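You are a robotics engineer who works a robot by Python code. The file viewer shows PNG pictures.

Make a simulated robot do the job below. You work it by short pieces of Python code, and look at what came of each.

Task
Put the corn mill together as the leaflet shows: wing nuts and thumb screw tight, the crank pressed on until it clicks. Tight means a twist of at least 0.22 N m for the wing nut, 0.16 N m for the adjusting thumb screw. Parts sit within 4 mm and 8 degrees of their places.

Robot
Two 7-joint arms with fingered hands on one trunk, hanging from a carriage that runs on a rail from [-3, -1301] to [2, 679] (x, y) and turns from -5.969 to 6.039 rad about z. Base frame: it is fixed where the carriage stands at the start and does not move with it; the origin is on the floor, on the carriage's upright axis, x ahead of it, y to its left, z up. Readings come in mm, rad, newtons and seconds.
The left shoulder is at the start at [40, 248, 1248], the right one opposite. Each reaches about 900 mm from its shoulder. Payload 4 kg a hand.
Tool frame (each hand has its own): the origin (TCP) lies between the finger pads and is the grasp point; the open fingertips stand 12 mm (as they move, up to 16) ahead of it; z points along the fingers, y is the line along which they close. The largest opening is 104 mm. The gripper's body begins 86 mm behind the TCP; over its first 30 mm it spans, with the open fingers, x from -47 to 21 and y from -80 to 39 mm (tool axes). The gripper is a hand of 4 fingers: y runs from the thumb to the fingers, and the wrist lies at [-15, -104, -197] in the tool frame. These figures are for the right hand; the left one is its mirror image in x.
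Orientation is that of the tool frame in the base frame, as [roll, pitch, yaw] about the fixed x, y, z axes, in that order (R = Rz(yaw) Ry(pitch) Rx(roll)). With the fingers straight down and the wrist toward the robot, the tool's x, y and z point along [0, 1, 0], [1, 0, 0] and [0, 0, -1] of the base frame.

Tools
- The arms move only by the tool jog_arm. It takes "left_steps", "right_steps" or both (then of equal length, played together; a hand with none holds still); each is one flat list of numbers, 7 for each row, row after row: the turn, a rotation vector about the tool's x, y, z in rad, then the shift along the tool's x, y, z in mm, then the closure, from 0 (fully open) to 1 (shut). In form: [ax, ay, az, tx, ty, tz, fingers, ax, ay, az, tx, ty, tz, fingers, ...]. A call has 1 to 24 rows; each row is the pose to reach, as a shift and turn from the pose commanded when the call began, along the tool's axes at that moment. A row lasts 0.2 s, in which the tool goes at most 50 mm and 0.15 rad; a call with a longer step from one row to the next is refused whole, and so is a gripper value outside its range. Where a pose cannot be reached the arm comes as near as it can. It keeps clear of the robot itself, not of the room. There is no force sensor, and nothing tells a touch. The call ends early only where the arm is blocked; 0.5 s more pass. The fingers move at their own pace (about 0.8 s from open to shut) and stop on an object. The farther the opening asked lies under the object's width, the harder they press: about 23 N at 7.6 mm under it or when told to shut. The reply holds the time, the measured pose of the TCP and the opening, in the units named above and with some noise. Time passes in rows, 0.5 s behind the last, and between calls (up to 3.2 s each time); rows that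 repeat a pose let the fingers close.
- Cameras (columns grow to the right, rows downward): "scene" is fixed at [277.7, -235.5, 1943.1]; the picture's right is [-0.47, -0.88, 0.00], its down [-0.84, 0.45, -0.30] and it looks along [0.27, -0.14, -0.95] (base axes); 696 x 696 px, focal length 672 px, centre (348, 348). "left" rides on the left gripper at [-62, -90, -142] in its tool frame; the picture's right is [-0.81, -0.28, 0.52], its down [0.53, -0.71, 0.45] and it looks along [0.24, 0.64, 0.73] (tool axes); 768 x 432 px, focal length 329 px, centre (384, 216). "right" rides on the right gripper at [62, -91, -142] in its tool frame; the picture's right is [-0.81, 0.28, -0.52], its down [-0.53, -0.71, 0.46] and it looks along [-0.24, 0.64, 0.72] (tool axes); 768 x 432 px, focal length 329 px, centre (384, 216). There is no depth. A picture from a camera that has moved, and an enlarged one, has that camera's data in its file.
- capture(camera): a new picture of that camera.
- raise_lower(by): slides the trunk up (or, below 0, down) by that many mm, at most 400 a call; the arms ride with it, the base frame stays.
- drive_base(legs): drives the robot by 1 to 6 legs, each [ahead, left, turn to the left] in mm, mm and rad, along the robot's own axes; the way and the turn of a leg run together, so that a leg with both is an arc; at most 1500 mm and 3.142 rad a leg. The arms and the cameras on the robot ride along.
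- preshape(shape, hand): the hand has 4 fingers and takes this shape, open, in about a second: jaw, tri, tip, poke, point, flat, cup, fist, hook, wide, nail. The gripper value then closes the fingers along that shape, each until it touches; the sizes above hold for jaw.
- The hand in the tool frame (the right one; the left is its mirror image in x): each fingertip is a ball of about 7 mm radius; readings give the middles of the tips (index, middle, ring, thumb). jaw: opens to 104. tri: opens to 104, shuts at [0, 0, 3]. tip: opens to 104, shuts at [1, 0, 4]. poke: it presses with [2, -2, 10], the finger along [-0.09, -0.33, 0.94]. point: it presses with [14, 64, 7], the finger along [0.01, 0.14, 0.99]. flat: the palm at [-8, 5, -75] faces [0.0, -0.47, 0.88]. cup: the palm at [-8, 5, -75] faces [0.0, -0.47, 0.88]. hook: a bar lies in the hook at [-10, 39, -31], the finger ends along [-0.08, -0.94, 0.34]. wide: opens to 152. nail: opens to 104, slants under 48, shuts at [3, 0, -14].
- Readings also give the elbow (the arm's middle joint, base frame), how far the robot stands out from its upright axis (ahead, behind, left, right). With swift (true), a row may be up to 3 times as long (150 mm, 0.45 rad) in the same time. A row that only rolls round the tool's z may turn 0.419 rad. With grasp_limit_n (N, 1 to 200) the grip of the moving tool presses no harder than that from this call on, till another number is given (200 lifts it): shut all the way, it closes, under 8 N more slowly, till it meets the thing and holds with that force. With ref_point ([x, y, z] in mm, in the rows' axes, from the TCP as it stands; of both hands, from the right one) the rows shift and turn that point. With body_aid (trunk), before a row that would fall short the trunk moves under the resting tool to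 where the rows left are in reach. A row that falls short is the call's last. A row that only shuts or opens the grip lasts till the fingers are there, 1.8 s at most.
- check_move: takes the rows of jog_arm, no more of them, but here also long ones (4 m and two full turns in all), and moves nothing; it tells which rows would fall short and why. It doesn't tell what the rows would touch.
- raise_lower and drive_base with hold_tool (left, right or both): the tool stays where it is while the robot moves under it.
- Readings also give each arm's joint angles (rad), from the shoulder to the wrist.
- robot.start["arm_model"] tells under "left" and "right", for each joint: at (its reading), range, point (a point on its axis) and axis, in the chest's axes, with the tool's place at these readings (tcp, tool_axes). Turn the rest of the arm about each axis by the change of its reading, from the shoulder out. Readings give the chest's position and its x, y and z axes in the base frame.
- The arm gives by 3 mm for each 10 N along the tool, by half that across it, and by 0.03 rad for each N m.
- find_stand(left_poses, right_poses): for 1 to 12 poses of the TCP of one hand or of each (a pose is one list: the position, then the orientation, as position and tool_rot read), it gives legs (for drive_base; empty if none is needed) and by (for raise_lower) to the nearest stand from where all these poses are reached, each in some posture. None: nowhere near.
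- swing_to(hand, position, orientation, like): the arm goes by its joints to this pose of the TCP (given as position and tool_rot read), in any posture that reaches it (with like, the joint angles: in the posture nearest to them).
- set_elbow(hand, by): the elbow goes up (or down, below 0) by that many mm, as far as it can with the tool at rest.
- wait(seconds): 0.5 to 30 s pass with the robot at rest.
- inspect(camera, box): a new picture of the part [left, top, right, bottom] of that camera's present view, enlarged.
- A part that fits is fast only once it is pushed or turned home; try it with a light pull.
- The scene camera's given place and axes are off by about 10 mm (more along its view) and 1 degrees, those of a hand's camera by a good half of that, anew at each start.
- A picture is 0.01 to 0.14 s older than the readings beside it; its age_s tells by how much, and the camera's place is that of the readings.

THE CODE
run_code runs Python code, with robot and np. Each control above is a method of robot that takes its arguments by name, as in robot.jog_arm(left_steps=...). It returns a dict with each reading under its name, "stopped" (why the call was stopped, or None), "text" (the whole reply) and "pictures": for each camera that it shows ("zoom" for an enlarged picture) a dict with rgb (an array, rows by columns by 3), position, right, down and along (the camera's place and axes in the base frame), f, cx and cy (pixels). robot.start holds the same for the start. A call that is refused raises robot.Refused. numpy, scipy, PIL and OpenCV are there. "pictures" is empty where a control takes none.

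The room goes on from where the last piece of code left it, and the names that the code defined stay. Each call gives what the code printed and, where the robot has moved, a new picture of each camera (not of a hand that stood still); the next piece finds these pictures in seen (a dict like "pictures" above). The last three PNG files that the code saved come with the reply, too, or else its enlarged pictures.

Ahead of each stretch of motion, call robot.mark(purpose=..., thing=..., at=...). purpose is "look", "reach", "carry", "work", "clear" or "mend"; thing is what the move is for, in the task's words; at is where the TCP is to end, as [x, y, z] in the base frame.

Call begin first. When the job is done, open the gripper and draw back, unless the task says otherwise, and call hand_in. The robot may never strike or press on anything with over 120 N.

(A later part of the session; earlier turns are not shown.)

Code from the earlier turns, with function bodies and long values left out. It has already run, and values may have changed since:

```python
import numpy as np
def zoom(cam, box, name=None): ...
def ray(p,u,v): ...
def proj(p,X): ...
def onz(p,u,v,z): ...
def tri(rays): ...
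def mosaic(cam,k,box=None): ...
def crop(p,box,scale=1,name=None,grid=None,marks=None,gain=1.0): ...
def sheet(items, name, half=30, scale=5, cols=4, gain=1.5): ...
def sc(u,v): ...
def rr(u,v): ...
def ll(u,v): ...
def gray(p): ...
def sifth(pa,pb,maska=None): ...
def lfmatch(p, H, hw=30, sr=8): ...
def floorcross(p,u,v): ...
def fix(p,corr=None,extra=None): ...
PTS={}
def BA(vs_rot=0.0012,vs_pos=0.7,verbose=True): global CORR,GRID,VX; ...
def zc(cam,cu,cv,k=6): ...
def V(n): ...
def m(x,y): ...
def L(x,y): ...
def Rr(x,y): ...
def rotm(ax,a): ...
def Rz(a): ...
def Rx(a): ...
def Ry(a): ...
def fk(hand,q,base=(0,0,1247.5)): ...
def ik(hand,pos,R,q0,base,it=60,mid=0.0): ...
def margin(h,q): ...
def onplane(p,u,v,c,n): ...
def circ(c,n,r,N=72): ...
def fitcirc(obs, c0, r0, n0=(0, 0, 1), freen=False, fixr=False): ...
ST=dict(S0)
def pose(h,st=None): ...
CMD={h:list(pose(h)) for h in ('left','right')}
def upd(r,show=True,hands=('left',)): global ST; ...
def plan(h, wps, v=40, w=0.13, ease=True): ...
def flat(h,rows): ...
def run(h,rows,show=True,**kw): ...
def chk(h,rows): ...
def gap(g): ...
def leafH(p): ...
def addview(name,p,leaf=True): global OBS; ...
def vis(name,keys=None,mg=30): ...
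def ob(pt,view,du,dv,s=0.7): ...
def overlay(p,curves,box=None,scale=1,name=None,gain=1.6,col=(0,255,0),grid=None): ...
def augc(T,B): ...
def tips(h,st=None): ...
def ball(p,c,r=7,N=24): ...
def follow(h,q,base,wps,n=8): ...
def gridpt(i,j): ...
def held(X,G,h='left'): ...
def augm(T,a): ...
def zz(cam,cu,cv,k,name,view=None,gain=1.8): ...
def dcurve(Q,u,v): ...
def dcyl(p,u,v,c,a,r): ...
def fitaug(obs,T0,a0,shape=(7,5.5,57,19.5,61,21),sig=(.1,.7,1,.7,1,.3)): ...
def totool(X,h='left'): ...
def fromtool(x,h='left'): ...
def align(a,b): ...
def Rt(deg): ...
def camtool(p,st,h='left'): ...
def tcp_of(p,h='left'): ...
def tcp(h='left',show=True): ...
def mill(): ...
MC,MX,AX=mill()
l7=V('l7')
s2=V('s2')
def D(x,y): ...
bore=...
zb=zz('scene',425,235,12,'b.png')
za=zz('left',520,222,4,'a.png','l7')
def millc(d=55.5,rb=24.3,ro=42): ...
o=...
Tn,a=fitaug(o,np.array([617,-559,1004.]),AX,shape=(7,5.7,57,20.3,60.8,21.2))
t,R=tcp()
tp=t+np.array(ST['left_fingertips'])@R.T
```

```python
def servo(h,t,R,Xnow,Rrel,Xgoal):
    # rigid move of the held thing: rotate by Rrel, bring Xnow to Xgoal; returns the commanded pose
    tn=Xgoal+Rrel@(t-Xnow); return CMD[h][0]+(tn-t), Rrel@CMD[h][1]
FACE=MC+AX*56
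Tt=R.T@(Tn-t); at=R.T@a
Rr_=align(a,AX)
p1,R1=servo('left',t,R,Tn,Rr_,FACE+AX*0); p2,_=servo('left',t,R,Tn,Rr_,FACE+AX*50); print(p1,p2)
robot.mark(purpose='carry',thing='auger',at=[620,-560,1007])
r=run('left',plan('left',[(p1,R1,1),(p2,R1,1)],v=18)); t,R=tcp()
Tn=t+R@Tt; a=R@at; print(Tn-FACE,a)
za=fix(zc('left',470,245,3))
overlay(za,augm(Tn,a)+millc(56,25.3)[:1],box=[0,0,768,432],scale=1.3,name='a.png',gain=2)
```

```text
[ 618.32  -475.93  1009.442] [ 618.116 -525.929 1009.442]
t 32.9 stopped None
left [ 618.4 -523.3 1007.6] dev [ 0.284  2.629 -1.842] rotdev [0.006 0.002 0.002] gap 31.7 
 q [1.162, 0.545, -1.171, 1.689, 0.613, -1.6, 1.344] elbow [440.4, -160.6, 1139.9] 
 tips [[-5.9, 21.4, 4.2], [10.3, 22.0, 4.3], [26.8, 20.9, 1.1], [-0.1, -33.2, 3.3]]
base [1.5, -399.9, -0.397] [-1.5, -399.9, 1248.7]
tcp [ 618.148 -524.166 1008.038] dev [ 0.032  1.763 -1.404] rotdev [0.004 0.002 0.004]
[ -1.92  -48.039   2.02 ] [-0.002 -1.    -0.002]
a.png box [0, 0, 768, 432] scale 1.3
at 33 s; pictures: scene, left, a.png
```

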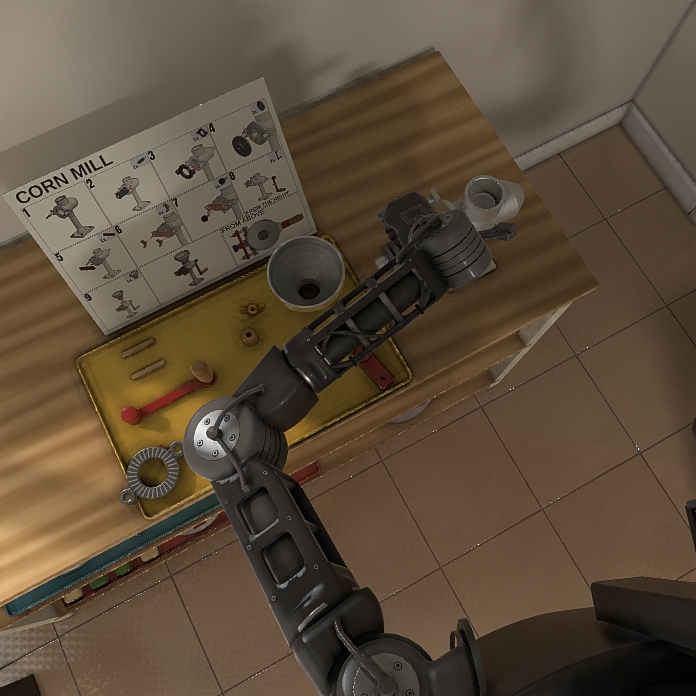

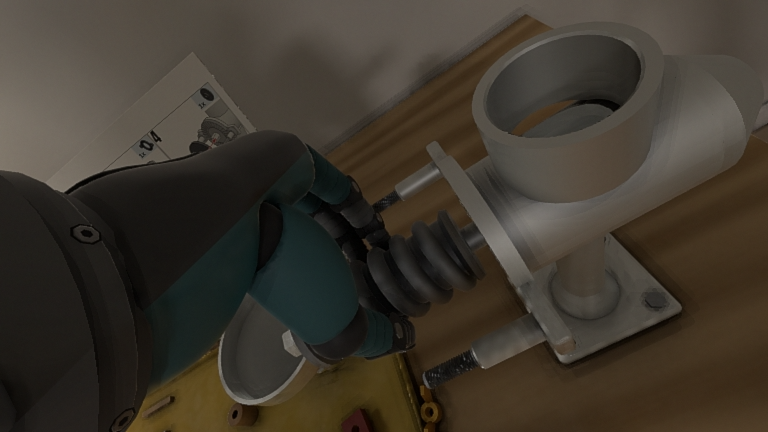

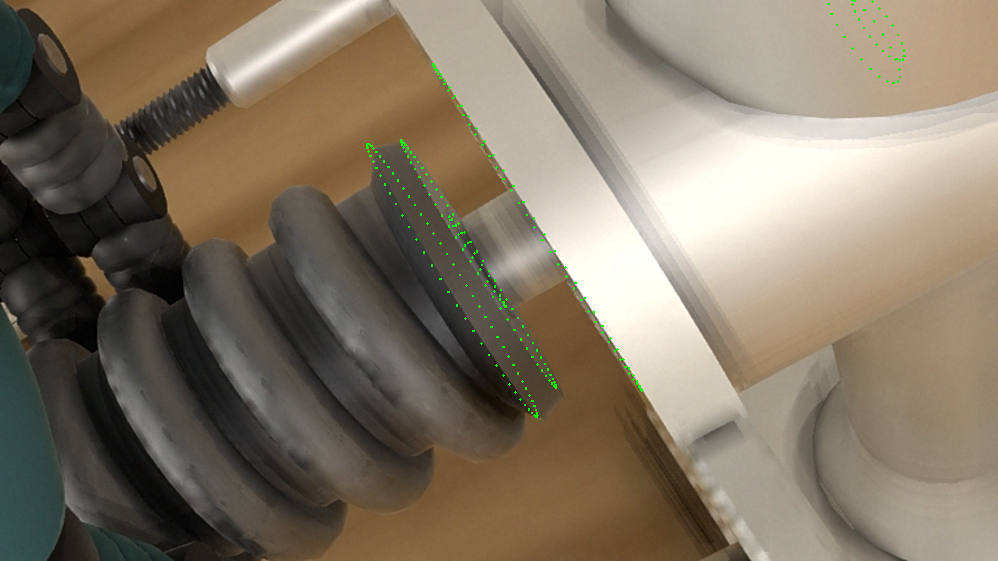

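```python
p1,R1=servo('left',t,R,Tn,np.eye(3),FACE+AX*53+[0,0,-.3]); p2,_=servo('left',t,R,Tn,np.eye(3),FACE+AX*90+[0,0,-.8])
robot.mark(purpose='carry',thing='auger',at=[620,-566,1006])
r=run('left',plan('left',[(p1,R1,1)],v=10)+[(p1+(p2-p1)*k,R1,1) for k in (.2,.45,.7,.9,1)]); t,R=tcp()
Tn=t+R@Tt; a=R@at; print(Tn-FACE,a)
za=fix(zc('left',400,270,2))
overlay(za,augm(Tn,a)+millc(56,25.3)[:1],box=[0,0,768,432],scale=1.3,name='a.png',gain=2)
zb=zz('scene',470,205,6,'b.png')
```

```text
t 34.7 stopped None
left [ 620.3 -567.1 1007.6] dev [0.633 0.789 0.978] rotdev [ 0.004 -0.     0.002] gap 31.8 
 q [1.203, 0.419, -1.203, 1.559, 0.599, -1.592, 1.353] elbow [443.1, -200.0, 1146.6] 
 tips [[-5.9, 21.4, 4.2], [10.3, 22.0, 4.3], [27.1, 20.4, 0.5], [-0.1, -33.2, 3.3]]
base [1.5, -399.9, -0.397] [-0.8, -401.0, 1246.1]
tcp [ 619.84  -566.746 1008.74 ] dev [0.173 1.143 2.118] rotdev [0.002 0.002 0.006]
[ -0.04  -90.628   2.902] [ 0. -1. -0.]
a.png box [0, 0, 768, 432] scale 1.3
at 35 s; pictures: scene, left, a.png, b.png
```

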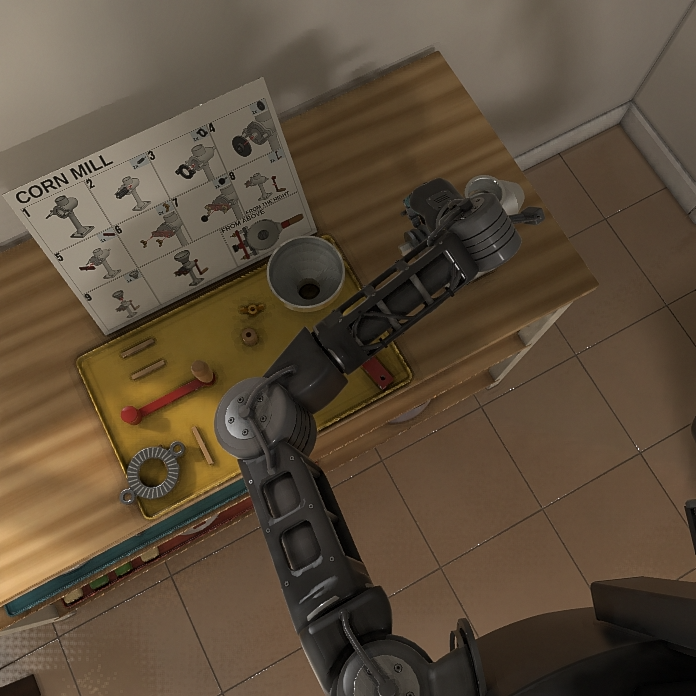

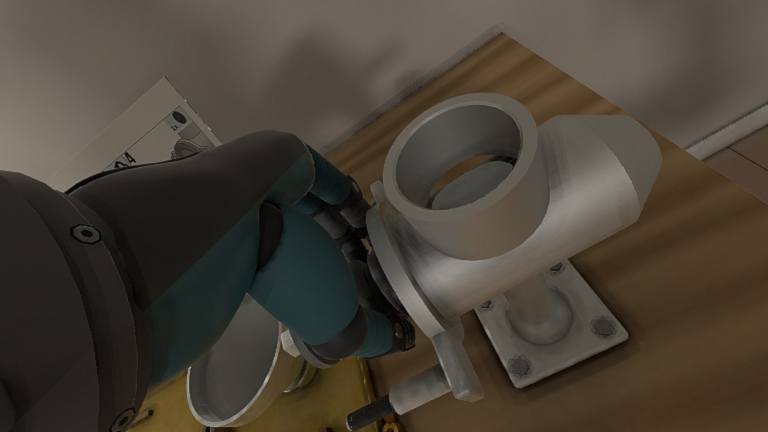

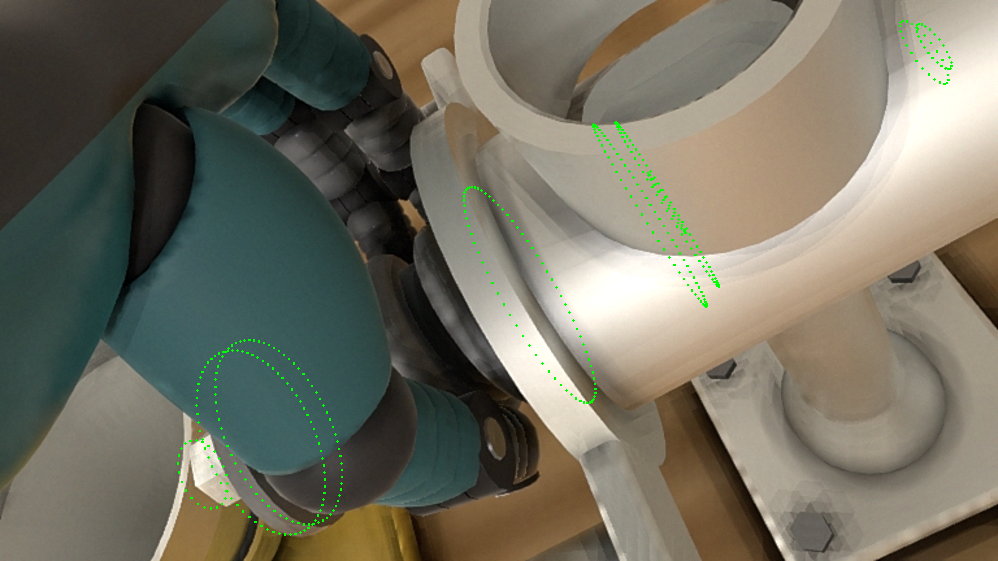

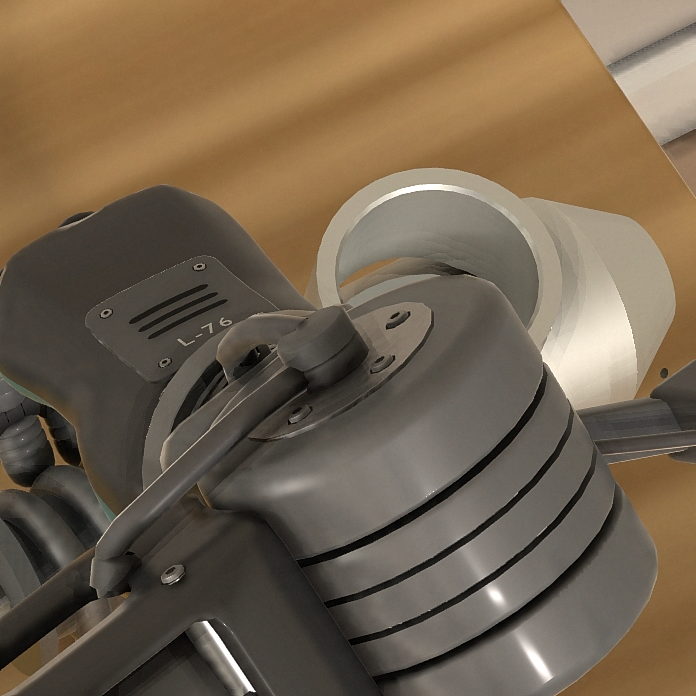

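```python
p0=CMD['left'][0]
robot.mark(purpose='carry',thing='auger',at=[616,-568,1003])
r=run('left',[(p0+[0,-1,-3],R1,1),(p0+[0,-2,-6],R1,1),(p0+[0,-2,-6],R1,gap(42)),(p0+[-2,-2,-6],R1,gap(50)),(p0+[-4.5,-2,-6],R1,gap(56))]); t,R=tcp()
za=fix(zc('left',400,290,2))
cv=augm(FACE+AX*92,AX)
overlay(za,cv,box=[0,0,768,432],scale=1.3,name='a.png',gain=2)
zb=fix(zc('scene',410,240,6)); _=overlay(zb,cv,box=[0,0,696,696],scale=1.3,name='b.png',gain=2)
```

```text
t 36.5 stopped None
left [ 612.  -568.8 1002.3] dev [-3.167  1.089  1.678] rotdev [ 0.002 -0.003  0.011] gap 56.6 
 q [1.192, 0.415, -1.21, 1.576, 0.581, -1.606, 1.381] elbow [437.9, -199.5, 1138.4] 
 tips [[-5.6, 39.8, 4.8], [11.7, 30.1, 3.2], [27.7, 35.0, 0.1], [0.0, -36.8, 3.2]]
base [1.5, -399.9, -0.397] [-1.9, -399.8, 1246.7]
tcp [ 611.582 -568.897 1002.45 ] dev [-3.585  0.993  1.828] rotdev [ 0.001 -0.005  0.013]
a.png box [0, 0, 768, 432] scale 1.3
b.png box [0, 0, 696, 696] scale 1.3
at 37 s; pictures: scene, left, a.png, b.png
```

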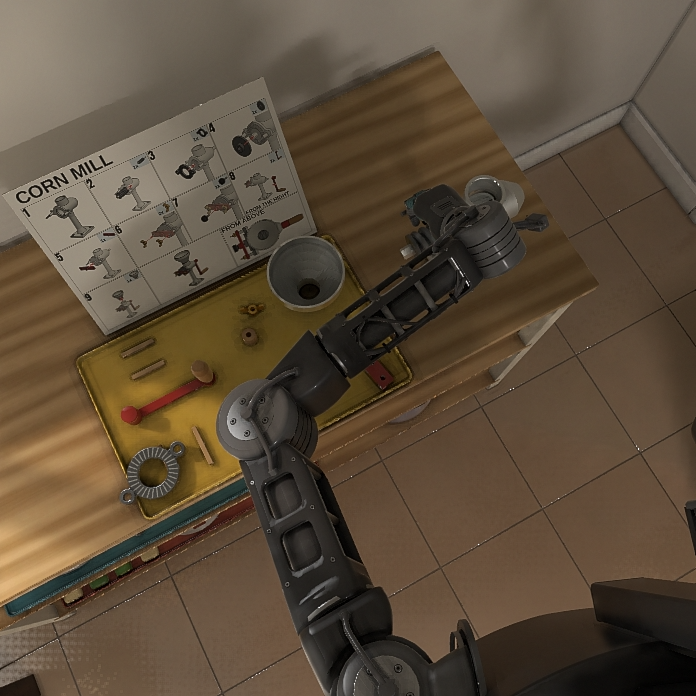

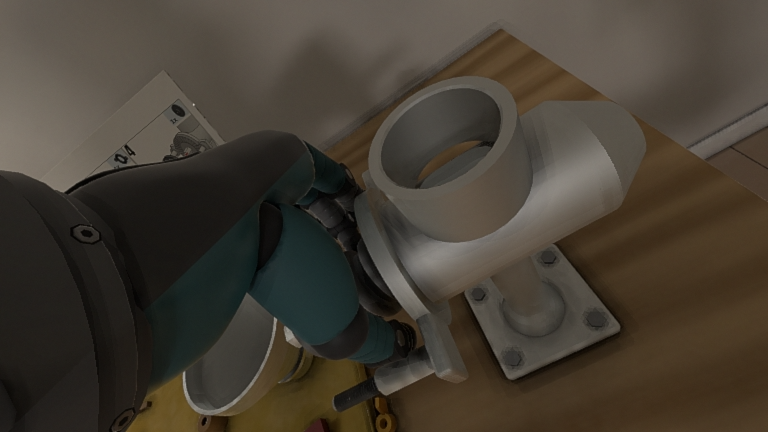

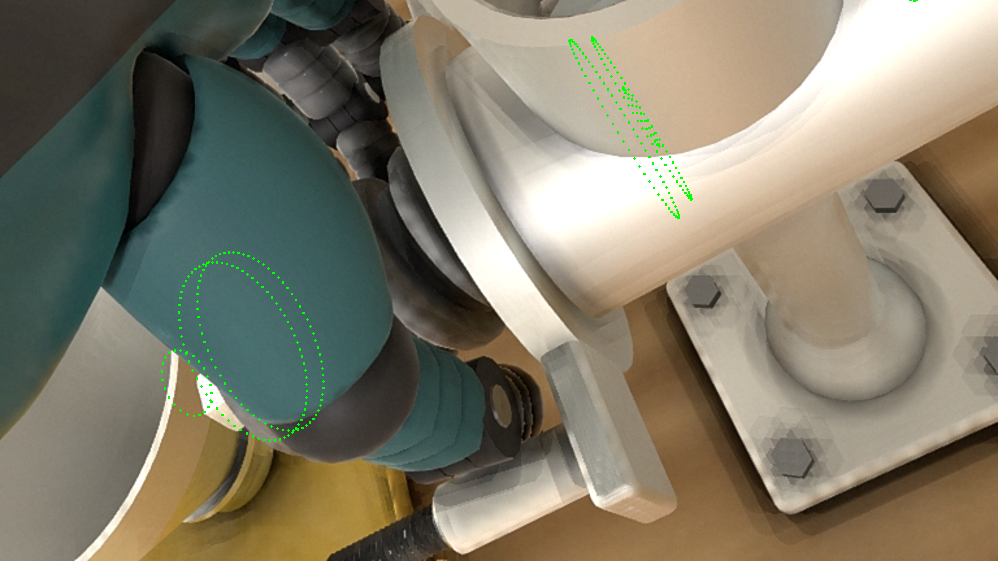

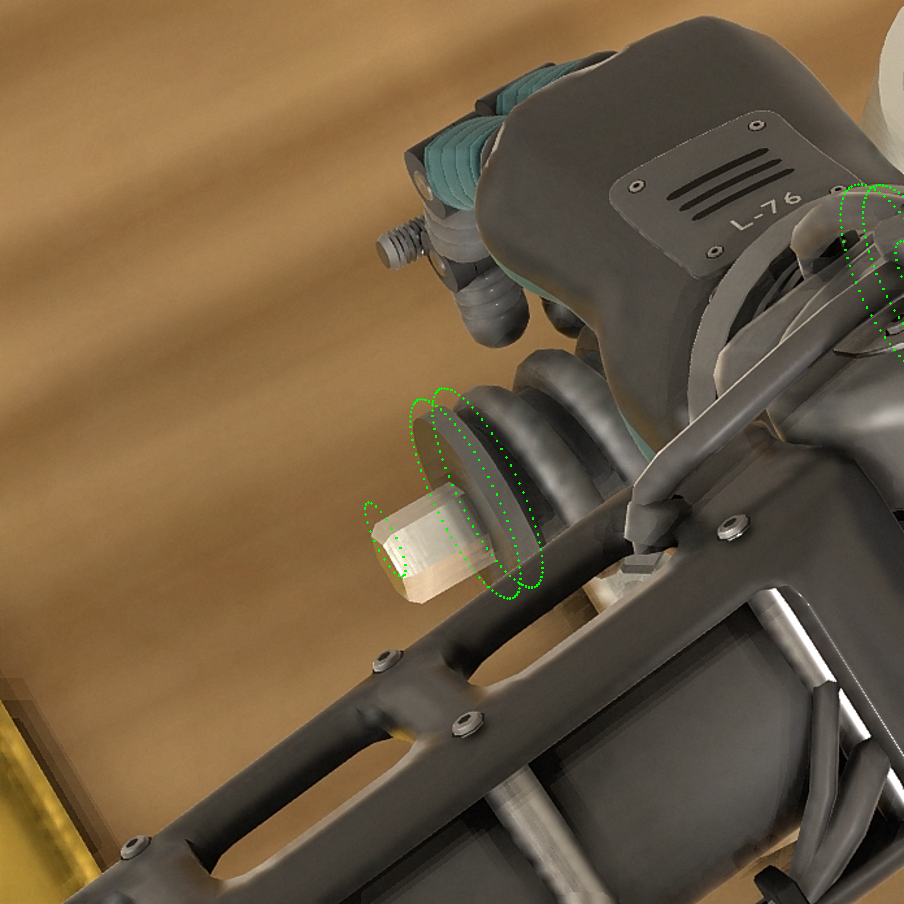

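```python
zb=zz('scene',404,252,16,'b.png')
print(onplane(fix(zc('scene',410,240,6)),390/1.3,567/1.3,MC,MX)-FACE)
```

```text
[  0.343  83.666 -15.608]
at 37 s; pictures: b.png
```

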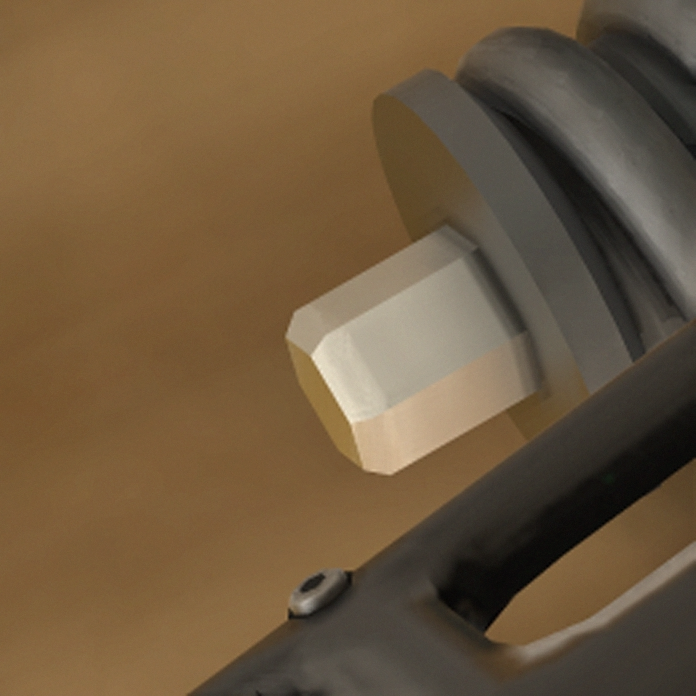

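```python
Rb=Rz(-0.004)@Rt(6)
robot.mark(purpose='reach',thing='auger',at=[614,-532,999])
rows=[(np.array([615,-563,1002.]),R1,gap(50)),(np.array([614.5,-546,1001.]),Rb,gap(50)),(np.array([614.5,-533,997.5]),Rb,gap(50)),(np.array([614.5,-533,997.5]),Rb,1.0)]
r=run('left',rows,grasp_limit_n=14); t,R=tcp()
print(t+np.array(ST['left_fingertips'])@R.T-FACE)
zb=zz('scene',404,245,6,'b.png'); za=zz('left',400,290,2,'a.png')
```

```text
t 38.7 stopped None
left [ 614.4 -531.4  996.4] dev [-0.1  1.6 -1.1] rotdev [ 0.002  0.001 -0.001] gap 40.2 
 q [1.129, 0.546, -1.166, 1.703, 0.59, -1.566, 1.403] elbow [435.3, -155.1, 1132.0] 
 tips [[-5.7, 26.4, 4.1], [10.2, 26.4, 4.0], [27.9, 21.4, 0.0], [-0.3, -29.4, 3.4]]
base [1.5, -399.9, -0.397] [-2.1, -400.9, 1245.2]
tcp [ 615.114 -531.991  996.877] dev [ 0.614  1.009 -0.623] rotdev [-0.001 -0.    -0.001]
[[ 27.059  46.127 -13.192]
 [ 27.145  61.949 -14.767]
 [ 22.242  79.998 -12.655]
 [-28.711  51.873 -13.088]]
at 39 s; pictures: scene, left, b.png, a.png
```

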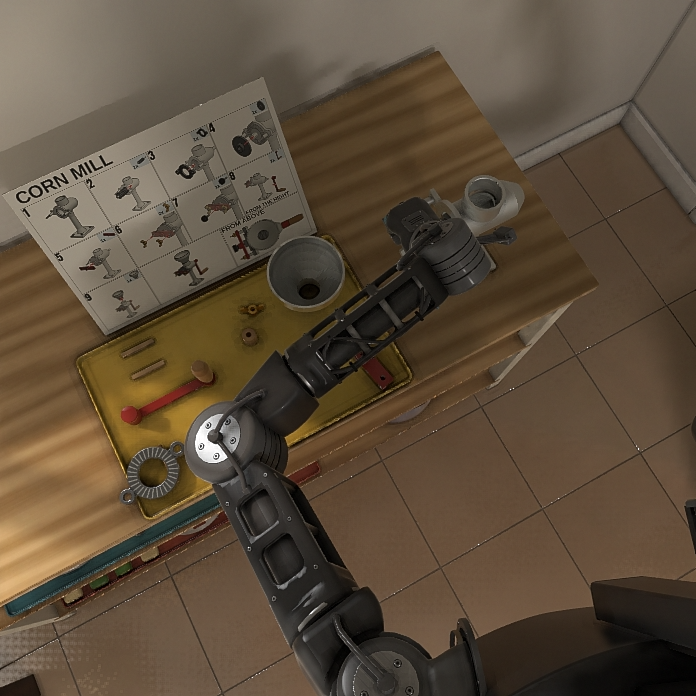

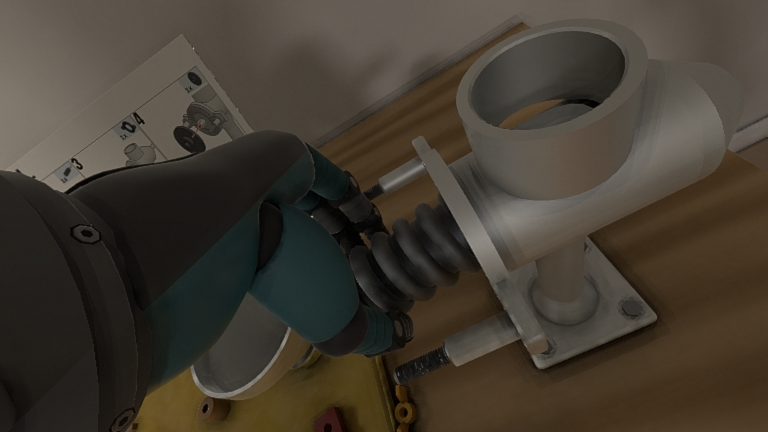

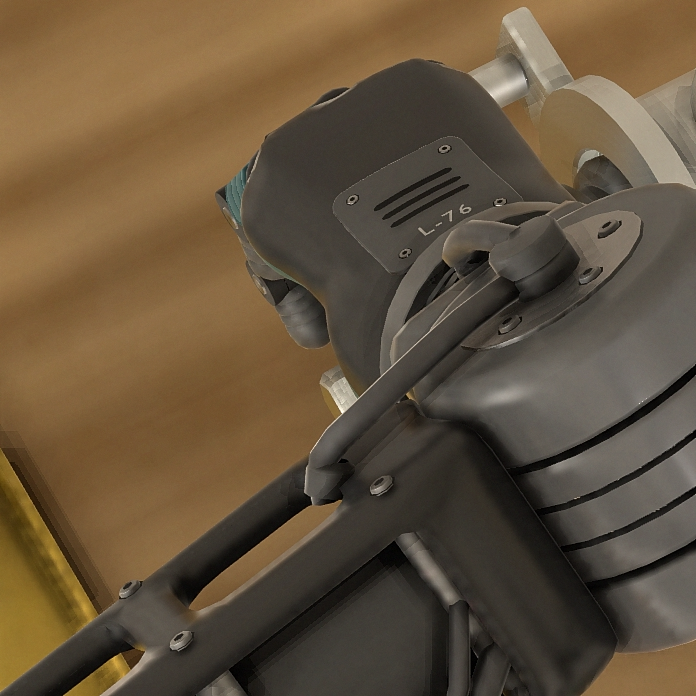

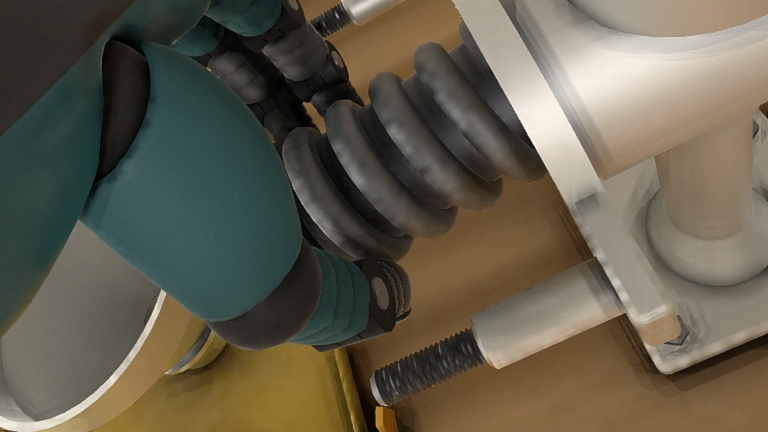

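```python
ref=zc('left',400,290,2)
Rb2=Rz(-0.004)@Rt(1)
robot.mark(purpose='work',thing='auger',at=[615,-566,1005])
rows=[(np.array([615,-534,1002.]),Rz(-0.004)@Rt(3.5),1),(np.array([615,-537,1005.3]),Rb2,1)]+[(np.array([615,y,z]),Rb2,1) for y,z in [(-542,1005.5),(-549,1005.8),(-557,1006.2),(-563,1006.5),(-566.5,1006.5)]]
r=run('left',rows); t,R=tcp()
print(t+np.array(ST['left_fingertips'])@R.T-FACE)
zb=zz('scene',434,230,6,'b.png'); za=zz('left',400,290,2,'a.png')
```

```text
t 40.5 stopped None
left [ 615.6 -567.  1005.8] dev [ 0.6 -0.5 -0.7] rotdev [0.    0.001 0.   ] gap 38.5 
 q [1.206, 0.4, -1.215, 1.55, 0.586, -1.632, 1.367] elbow [442.0, -202.8, 1147.7] 
 tips [[-6.3, 24.8, 4.6], [10.2, 26.4, 4.0], [28.2, 20.0, -0.3], [0.9, -29.9, 3.3]]
base [1.5, -399.9, -0.397] [-0.6, -400.4, 1246.4]
tcp [ 616.571 -566.086 1005.957] dev [ 1.571  0.414 -0.543] rotdev [-0.     0.001  0.001]
[[ 26.925  11.821  -5.153]
 [ 28.574  28.324  -4.846]
 [ 22.231  46.416  -0.859]
 [-27.752  19.205  -3.94 ]]
at 41 s; pictures: scene, left, b.png, a.png
```

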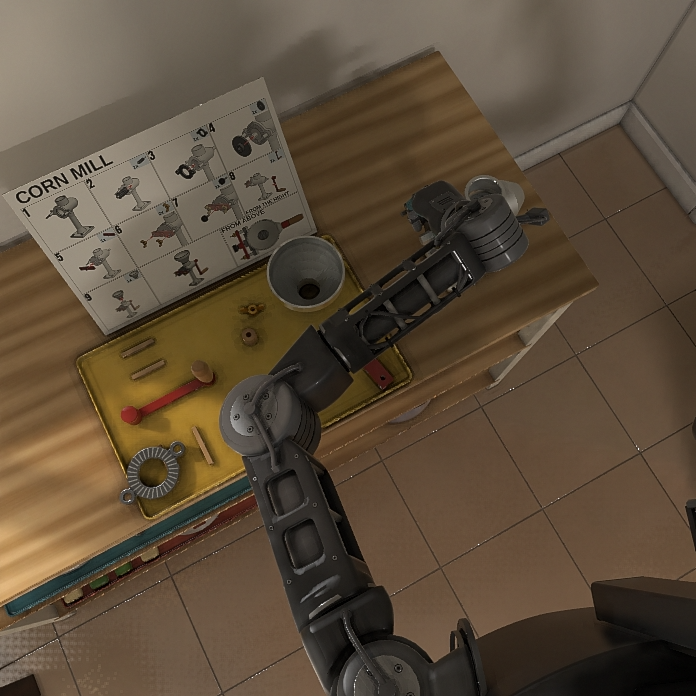

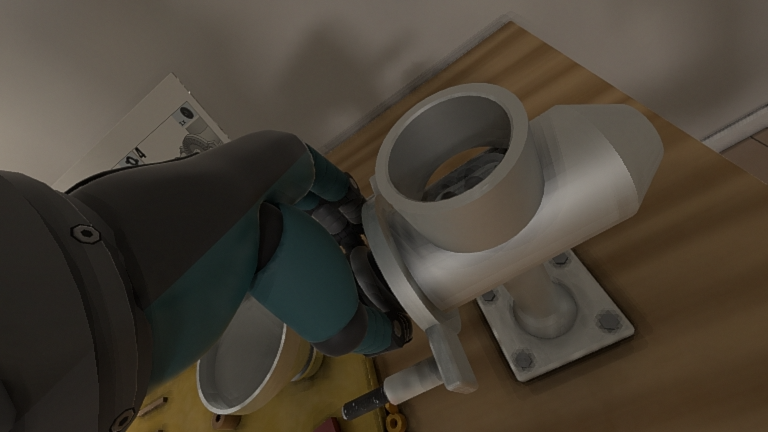

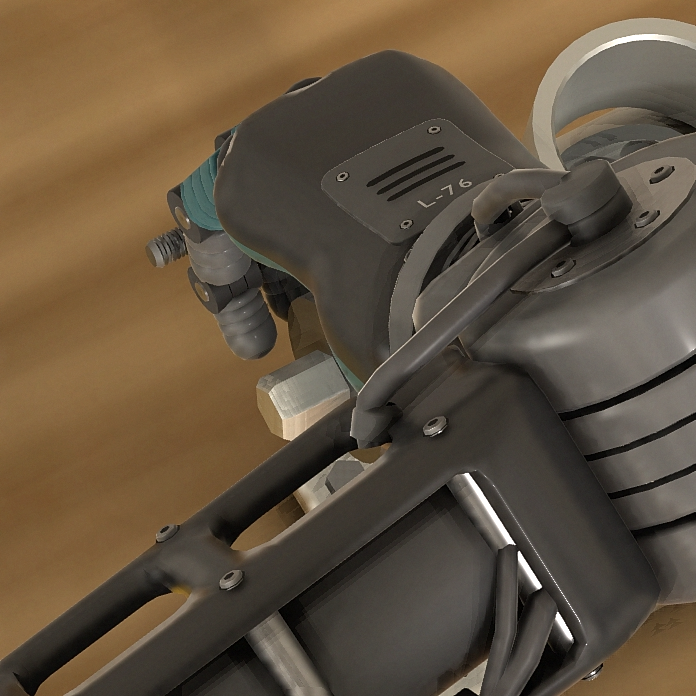

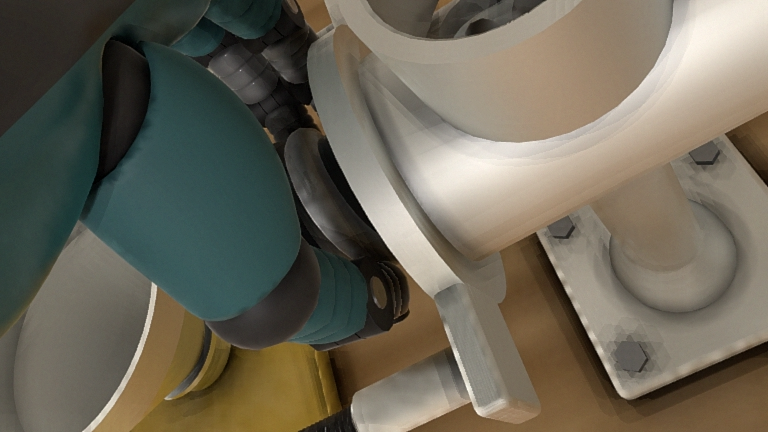

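```python
print(onplane(zb,269,414,MC,MX)-FACE)
zr=zz('right',150,25,4,'a.png')
print(onplane(V('r1'),812/1.2,67/1.2,MC,MX)-FACE)
```

```text
[ 0.213 51.885  1.67 ]
[  -0.514 -125.556    0.05 ]
at 41 s; pictures: a.png
```

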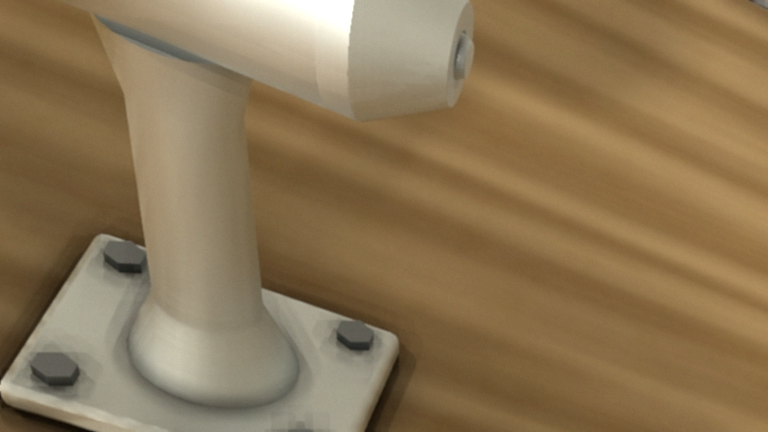

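```python
Rp=Rt(18)
robot.mark(purpose='work',thing='auger',at=[608,-546,1008])
rows=[(np.array([615,-566.5,1006.5]),Rb2,gap(50))]
rows+=[(np.array([615,-552,1009.]),Rt(4),gap(50)),(np.array([614.5,-528,1009.]),Rt(11),gap(50)),(np.array([612,-511,1008.5]),Rp,gap(48)),(np.array([607.5,-510,1008.5]),Rp,gap(15)),(np.array([607.5,-511,1008.5]),Rp,gap(0))]
r=run('left',rows); t,R=tcp()
print(t+np.array(ST['left_fingertips'])@R.T-FACE)
za=zz('left',420,260,2,'a.png')
```

```text
t 44.7 stopped None
left [ 609.1 -509.6 1008.1] dev [ 1.6  1.4 -0.4] rotdev [ 0.001 -0.001  0.004] gap 0.3 
 q [1.038, 0.71, -1.084, 1.868, 0.618, -1.408, 1.503] elbow [423.4, -99.8, 1126.8] 
 tips [[-6.1, 1.5, 4.6], [11.9, 2.3, 2.6], [27.9, 3.0, 1.2], [1.6, -5.3, 3.2]]
base [1.5, -399.9, -0.397] [-0.3, -400.4, 1245.9]
tcp [ 608.829 -511.828 1008.286] dev [ 1.329 -0.828 -0.214] rotdev [ 0.002 -0.001  0.005]
[[ -4.056  65.323  -0.822]
 [ -3.337  83.072  -4.44 ]
 [ -2.708  98.733  -8.015]
 [-10.892  73.048  -1.861]]
at 45 s; pictures: scene, left, a.png
```

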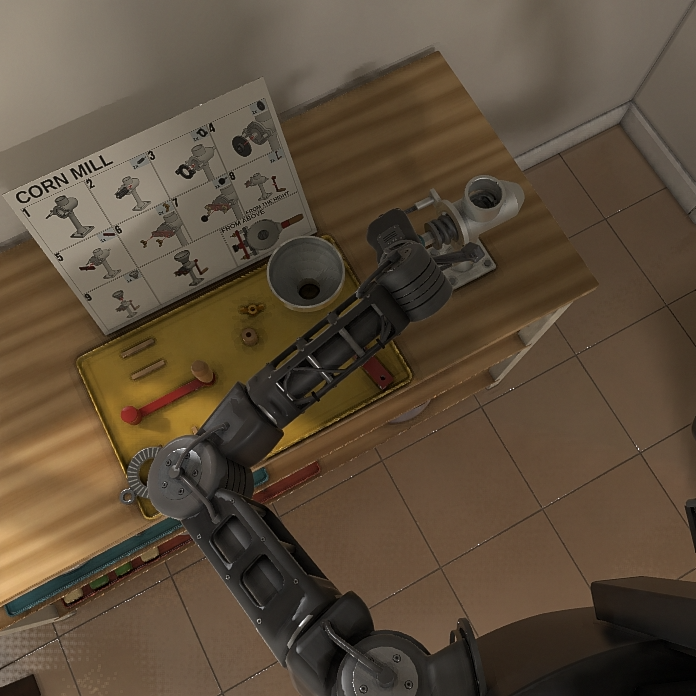

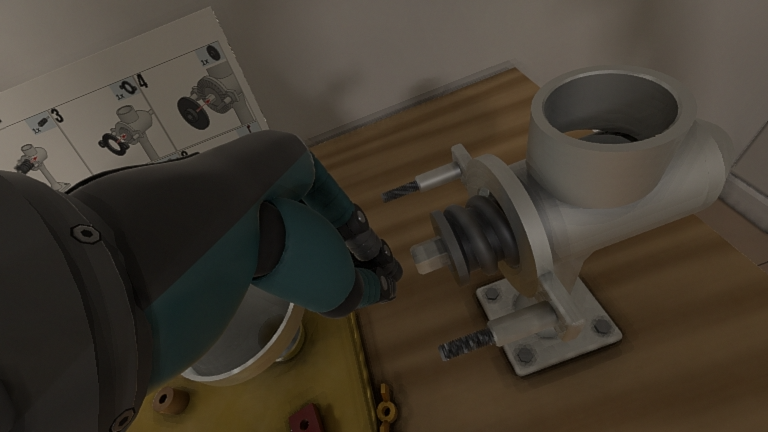

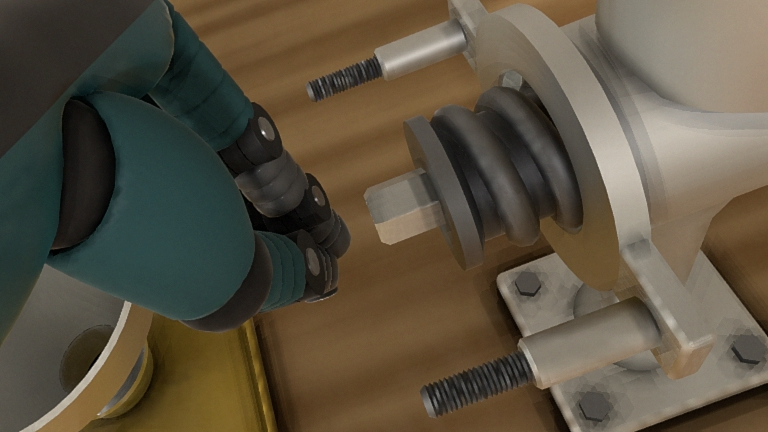

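```python
addview('l8',mosaic('left',3,[0,144,768,432]),leaf=False)
sheet(vis('l8',['bo1','bo2','bo3','barA','cyl','nut2','stF','stN']),'a.png',half=50,scale=3)
```

```text
at 49 s; pictures: a.png
```

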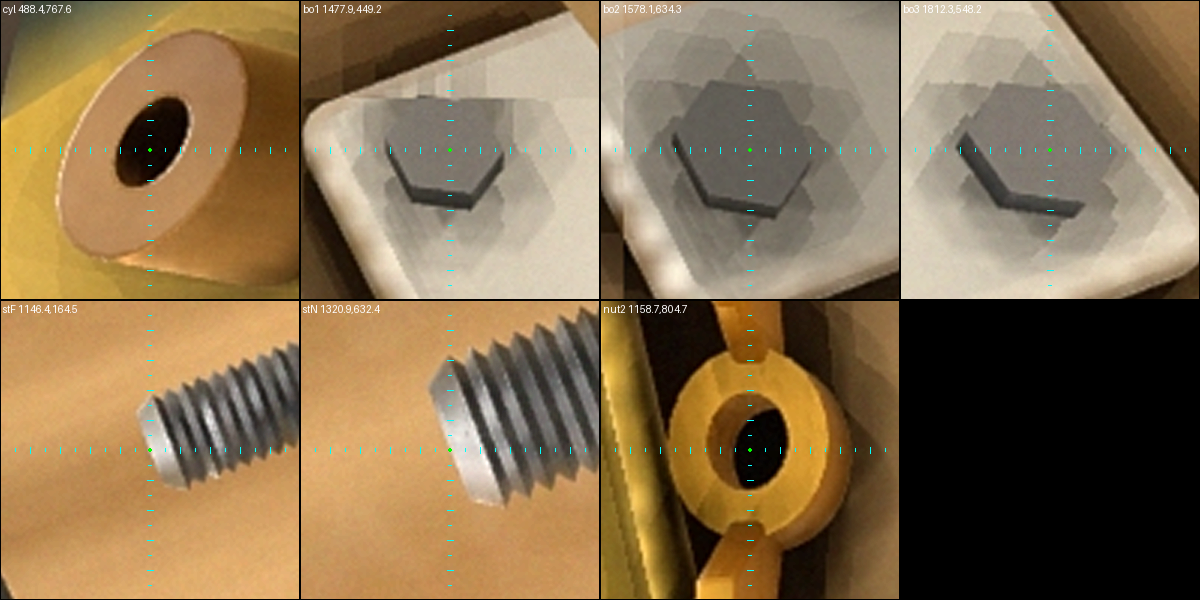

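```python
for k,d in dict(cyl=(.7,-2.7),bo1=(-1.7,-2.3),bo2=(-2,-2.7),bo3=(-2.7,-2.7),stF=(.2,-.5),stN=(0,-1.5),nut2=(-.7,-3)).items(): ob(k,'l8',*d)
s=BA(); MC,MX,AX=mill(); FACE=MC+AX*56; print(FACE,AX)
robot.mark(purpose='work',thing='auger',at=[612,-546,1008])
rows=[(np.array([611.5,y,1009.]),Rp,gap(4)) for y in (-516,-523,-531,-539,-545)]
r=run('left',rows); t,R=tcp()
print(t+np.array(ST['left_fingertips'])@R.T-FACE)
za=zz('left',420,260,2,'a.png'); zr=zz('right',150,25,4,'b.png')
```

```text
cost 15.916685222941927 grid [431.792 -78.001 333.21   -0.004]
scene [-1.484 -0.231  0.435] [ -5.267   0.861 -12.653] sd [0.084 0.063 0.073] [2.121 3.056 2.099]
left [-0.146 -0.699 -0.089] [ 2.283 -3.537 -9.073] sd [0.105 0.081 0.072] [1.843 2.506 2.333]
right [-0.413  0.15   0.071] [ 2.561  3.614 -3.289] sd [0.103 0.087 0.084] [1.954 2.43  2.392]
{'s0': 0.07, 'r0': 0.11, 'l0': 0.07, 's2': 0.19, 'l1': 0.09, 'l2': 0.04, 'r1': 0.21, 'l5': 0.07, 'l7': 0.18, 'l8': 0.17, 'floor': 0.23}
barA [ 593.426 -381.262  834.151] [3.123 1.765 1.65 ]
barB [ 487.534 -402.934  834.168] [3.096 1.752 1.676]
barC [ 540.521 -392.064  844.522] [3.198 1.779 2.528]
bo1 [ 646.979 -598.014  837.136] [3.316 1.811 1.553]
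bo2 [ 583.05  -597.766  837.013] [3.252 1.8   1.557]
bo3 [ 582.715 -671.886  836.934] [3.283 1.851 1.576]
cyl [ 661.492 -234.669  849.304] [3.107 1.803 1.648]
hexh [ 525.95  -156.695  842.674] [3.074 1.789 1.898]
hub [630.777   0.726 854.051] [3.097 1.88  1.856]
lfBL [792.119 -22.231 831.897] [3.179 1.927 1.897]
lug1 [543.412 -43.94  842.836] [3.07  1.838 1.892]
nut [ 705.513 -261.49   835.461] [3.132 1.813 1.681]
nut2 [ 580.65  -460.189  831.58 ] [3.147 1.756 1.737]
screw [ 585.284 -315.858  866.699] [3.113 1.77  1.814]
stF [ 669.186 -528.963 1006.074] [3.149 1.752 1.702]
stN [ 561.123 -528.589 1006.078] [3.107 1.725 1.718]
[ 614.961 -584.776 1006.076] [-0.003 -1.     0.   ]
t 50.6 stopped None
left [ 613.1 -542.9 1010.5] dev [1.6 2.1 1.5] rotdev [ 0.001 -0.002  0.006] gap 3.9 
 q [1.066, 0.607, -1.098, 1.78, 0.592, -1.426, 1.504] elbow [425.8, -133.7, 1124.0] 
 tips [[-6.4, 11.9, 4.1], [10.7, 9.7, 4.4], [28.3, 9.5, 1.1], [0.0, -9.9, 3.4]]
base [1.5, -399.9, -0.397] [-0.8, -400.5, 1246.5]
tcp [ 612.641 -544.102 1011.096] dev [1.141 0.898 2.096] rotdev [ 0.002 -0.001  0.006]
[[  9.625  33.392   3.101]
 [  7.342  49.561  -2.439]
 [  7.044  67.322  -4.704]
 [-12.208  39.574   1.769]]
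at 51 s; pictures: scene, left, a.png, b.png
```

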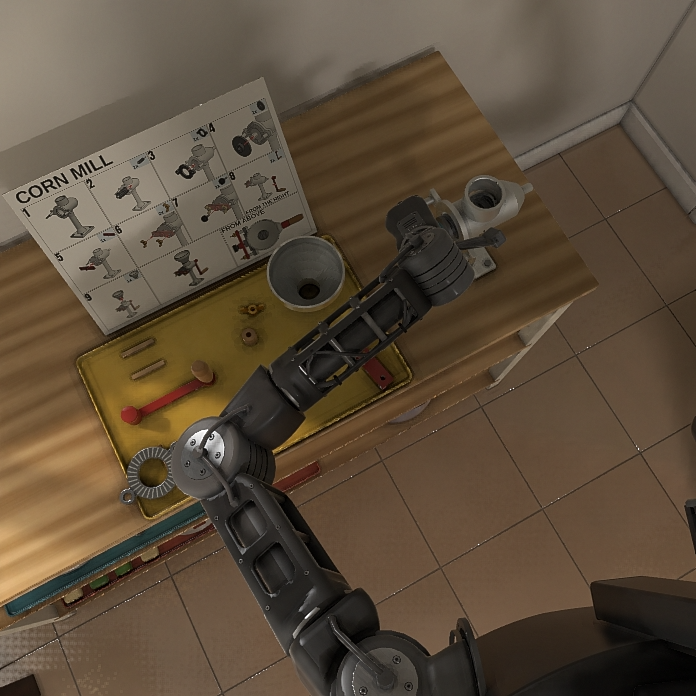

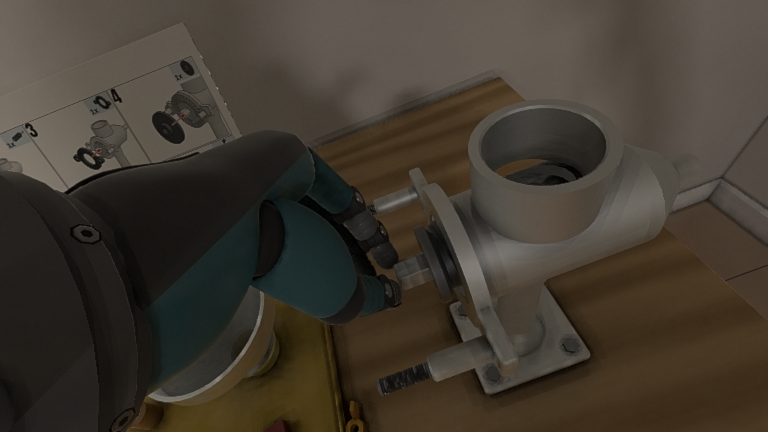

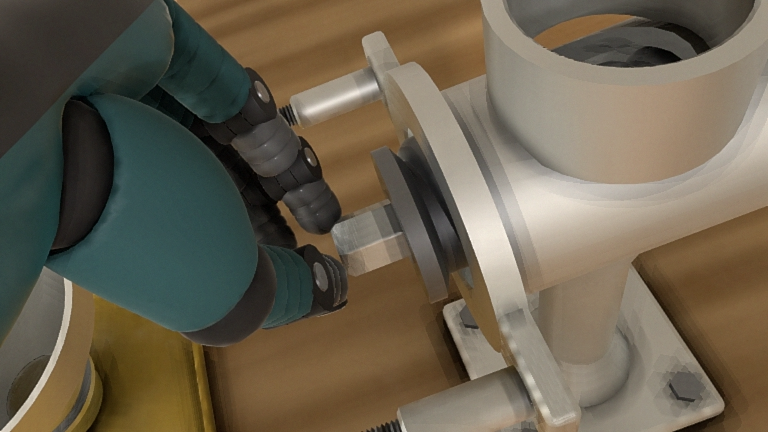

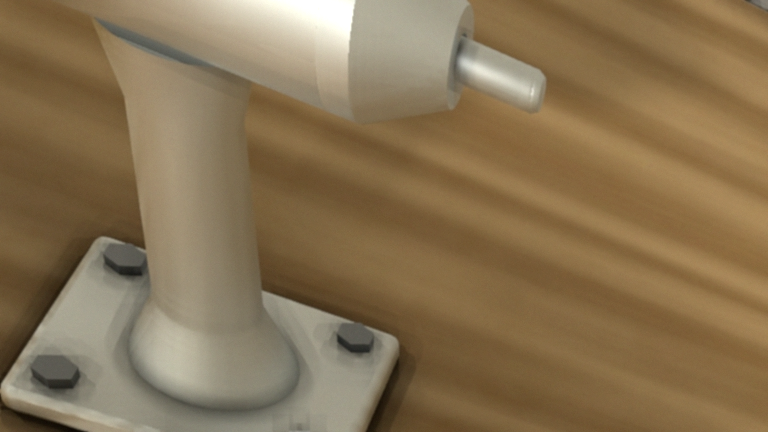

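```python
print('tip',onplane(zr,539,91,MC,MX)-FACE,'hole',onplane(zr,462,61,MC,MX)-FACE)
print('hex end',onplane(za,341,251,MC,MX)-FACE)
robot.mark(purpose='work',thing='auger',at=[603,-550,1007])
rows=[(np.array([609,-540,1007.5]),Rp,gap(4)),(np.array([604,-540,1006.5]),Rp,gap(4)),(np.array([603,-545,1006.]),Rp,gap(4)),(np.array([603,-550,1006.]),Rp,gap(4))]
r=run('left',rows); t,R=tcp()
print(t+np.array(ST['left_fingertips'])@R.T-FACE)
za=zz('left',420,260,2,'a.png'); zr=zz('right',150,25,4,'b.png')
```

```text
tip [  -0.512 -147.928    2.091] hole [  -0.437 -126.235    0.858]
hex end [ 0.108 31.071 -3.563]
t 52.0 stopped None
left [ 604.6 -545.4 1005.7] dev [ 1.6  4.6 -0.3] rotdev [0.008 0.001 0.009] gap 3.3 
 q [1.054, 0.6, -1.103, 1.794, 0.574, -1.442, 1.52] elbow [425.9, -136.4, 1118.9] 
 tips [[-5.2, 6.3, 2.5], [10.7, 9.7, 4.4], [28.3, 9.5, 1.1], [0.0, -9.9, 3.4]]
base [1.5, -399.9, -0.397] [-0.3, -398.7, 1246.9]
tcp [ 605.049 -545.085 1006.921] dev [2.049 4.915 0.921] rotdev [ 0.007 -0.002  0.01 ]
[[ -3.552  34.042   0.05 ]
 [ -0.288  48.655  -6.568]
 [ -0.666  66.425  -8.753]
 [-19.794  38.559  -2.416]]
at 52 s; pictures: scene, left, a.png, b.png
```

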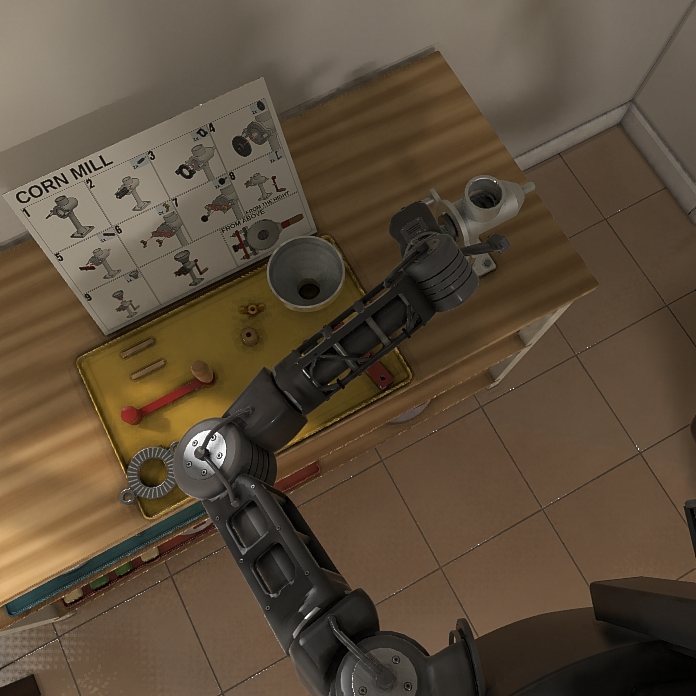

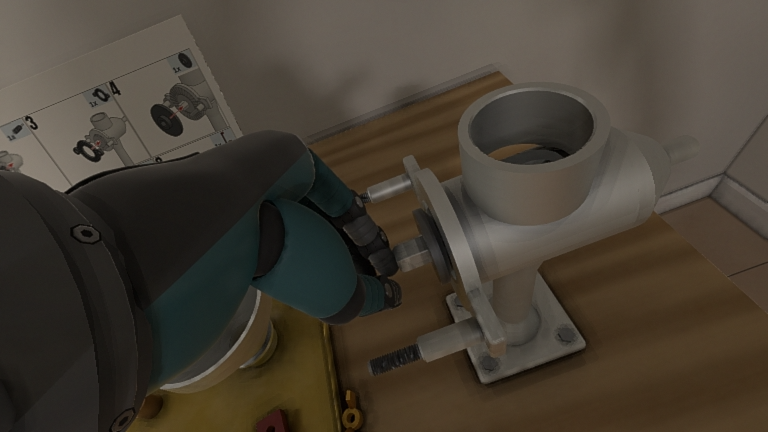

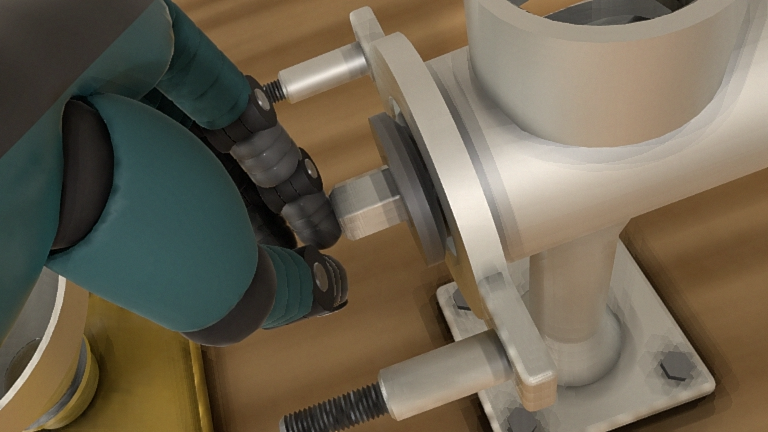

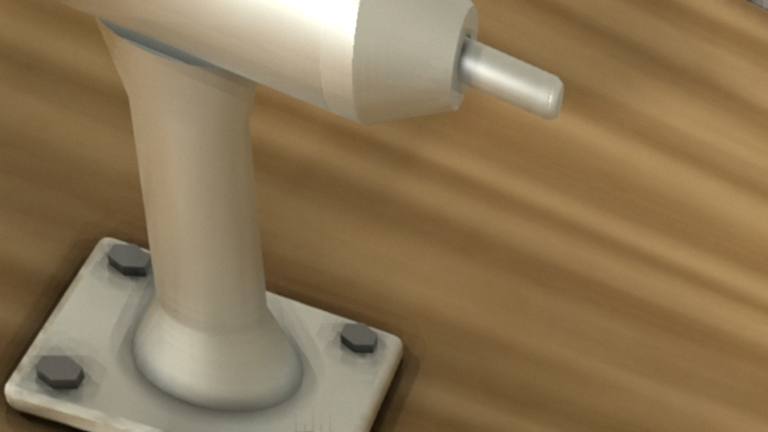

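```python
from scipy.ndimage import map_coordinates, gaussian_filter
def edges(p,C3,sr=6,sel=None,sm=0.8,minmag=4):
    # image edge points near the projected closed 3D curve
    if '_f' not in p: p['_f']=[gaussian_filter(p['rgb'][...,k].astype(float),sm) for k in range(3)]
    Q=proj(p,C3); t=np.roll(Q,-1,0)-np.roll(Q,1,0); t/=np.linalg.norm(t,axis=1)[:,None]; n=np.c_[t[:,1],-t[:,0]]
    ss=np.arange(-sr,sr+.01,0.25); out=[]; H,W=p['rgb'].shape[:2]
    for i in range(len(Q)):
        if sel is not None and not sel[i]: continue
        if not(sr+2<Q[i,0]<W-sr-2 and sr+2<Q[i,1]<H-sr-2): continue
        Pn=Q[i]+ss[:,None]*n[i]
        prof=np.array([np.mean([map_coordinates(f,[Pn[:,1]+k*t[i,1]-.5,Pn[:,0]+k*t[i,0]-.5],order=1) for k in(-1,0,1)],0) for f in p['_f']])
        g=np.linalg.norm(prof[:,4:]-prof[:,:-4],axis=0); j=np.argmax(g)
        if g[j]<minmag or j in(0,len(g)-1): continue
        w=np.clip(g-0.6*g[j],0,None)*(np.abs(np.arange(len(g))-j)<=5); out.append(Q[i]+n[i]*(w@ss[2:-2])/w.sum())
    return np.array(out).reshape(-1,2)
s0,r0,l0=V('s0'),V('r0'),V('l0')
print(tri([ray(s0,*sc(306,825)),ray(r0,*rr(83,331))]),PTS['lug1'])
crop(s0,[450,1480,790,1820],3,'a.png',20,gain=1.5); crop(r0,[0,420,420,720],2.4,'b.png',20,gain=1.5); crop(l0,[1400,1110,1680,1296],3.5,'c.png',20,gain=1.5)
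```

```text
(array([526.532,   6.647, 842.381]), [np.float64(0.07510017855696745), np.float64(0.07510017855695011)]) [543.412 -43.94  842.836]
at 52 s; pictures: a.png, b.png, c.png
```

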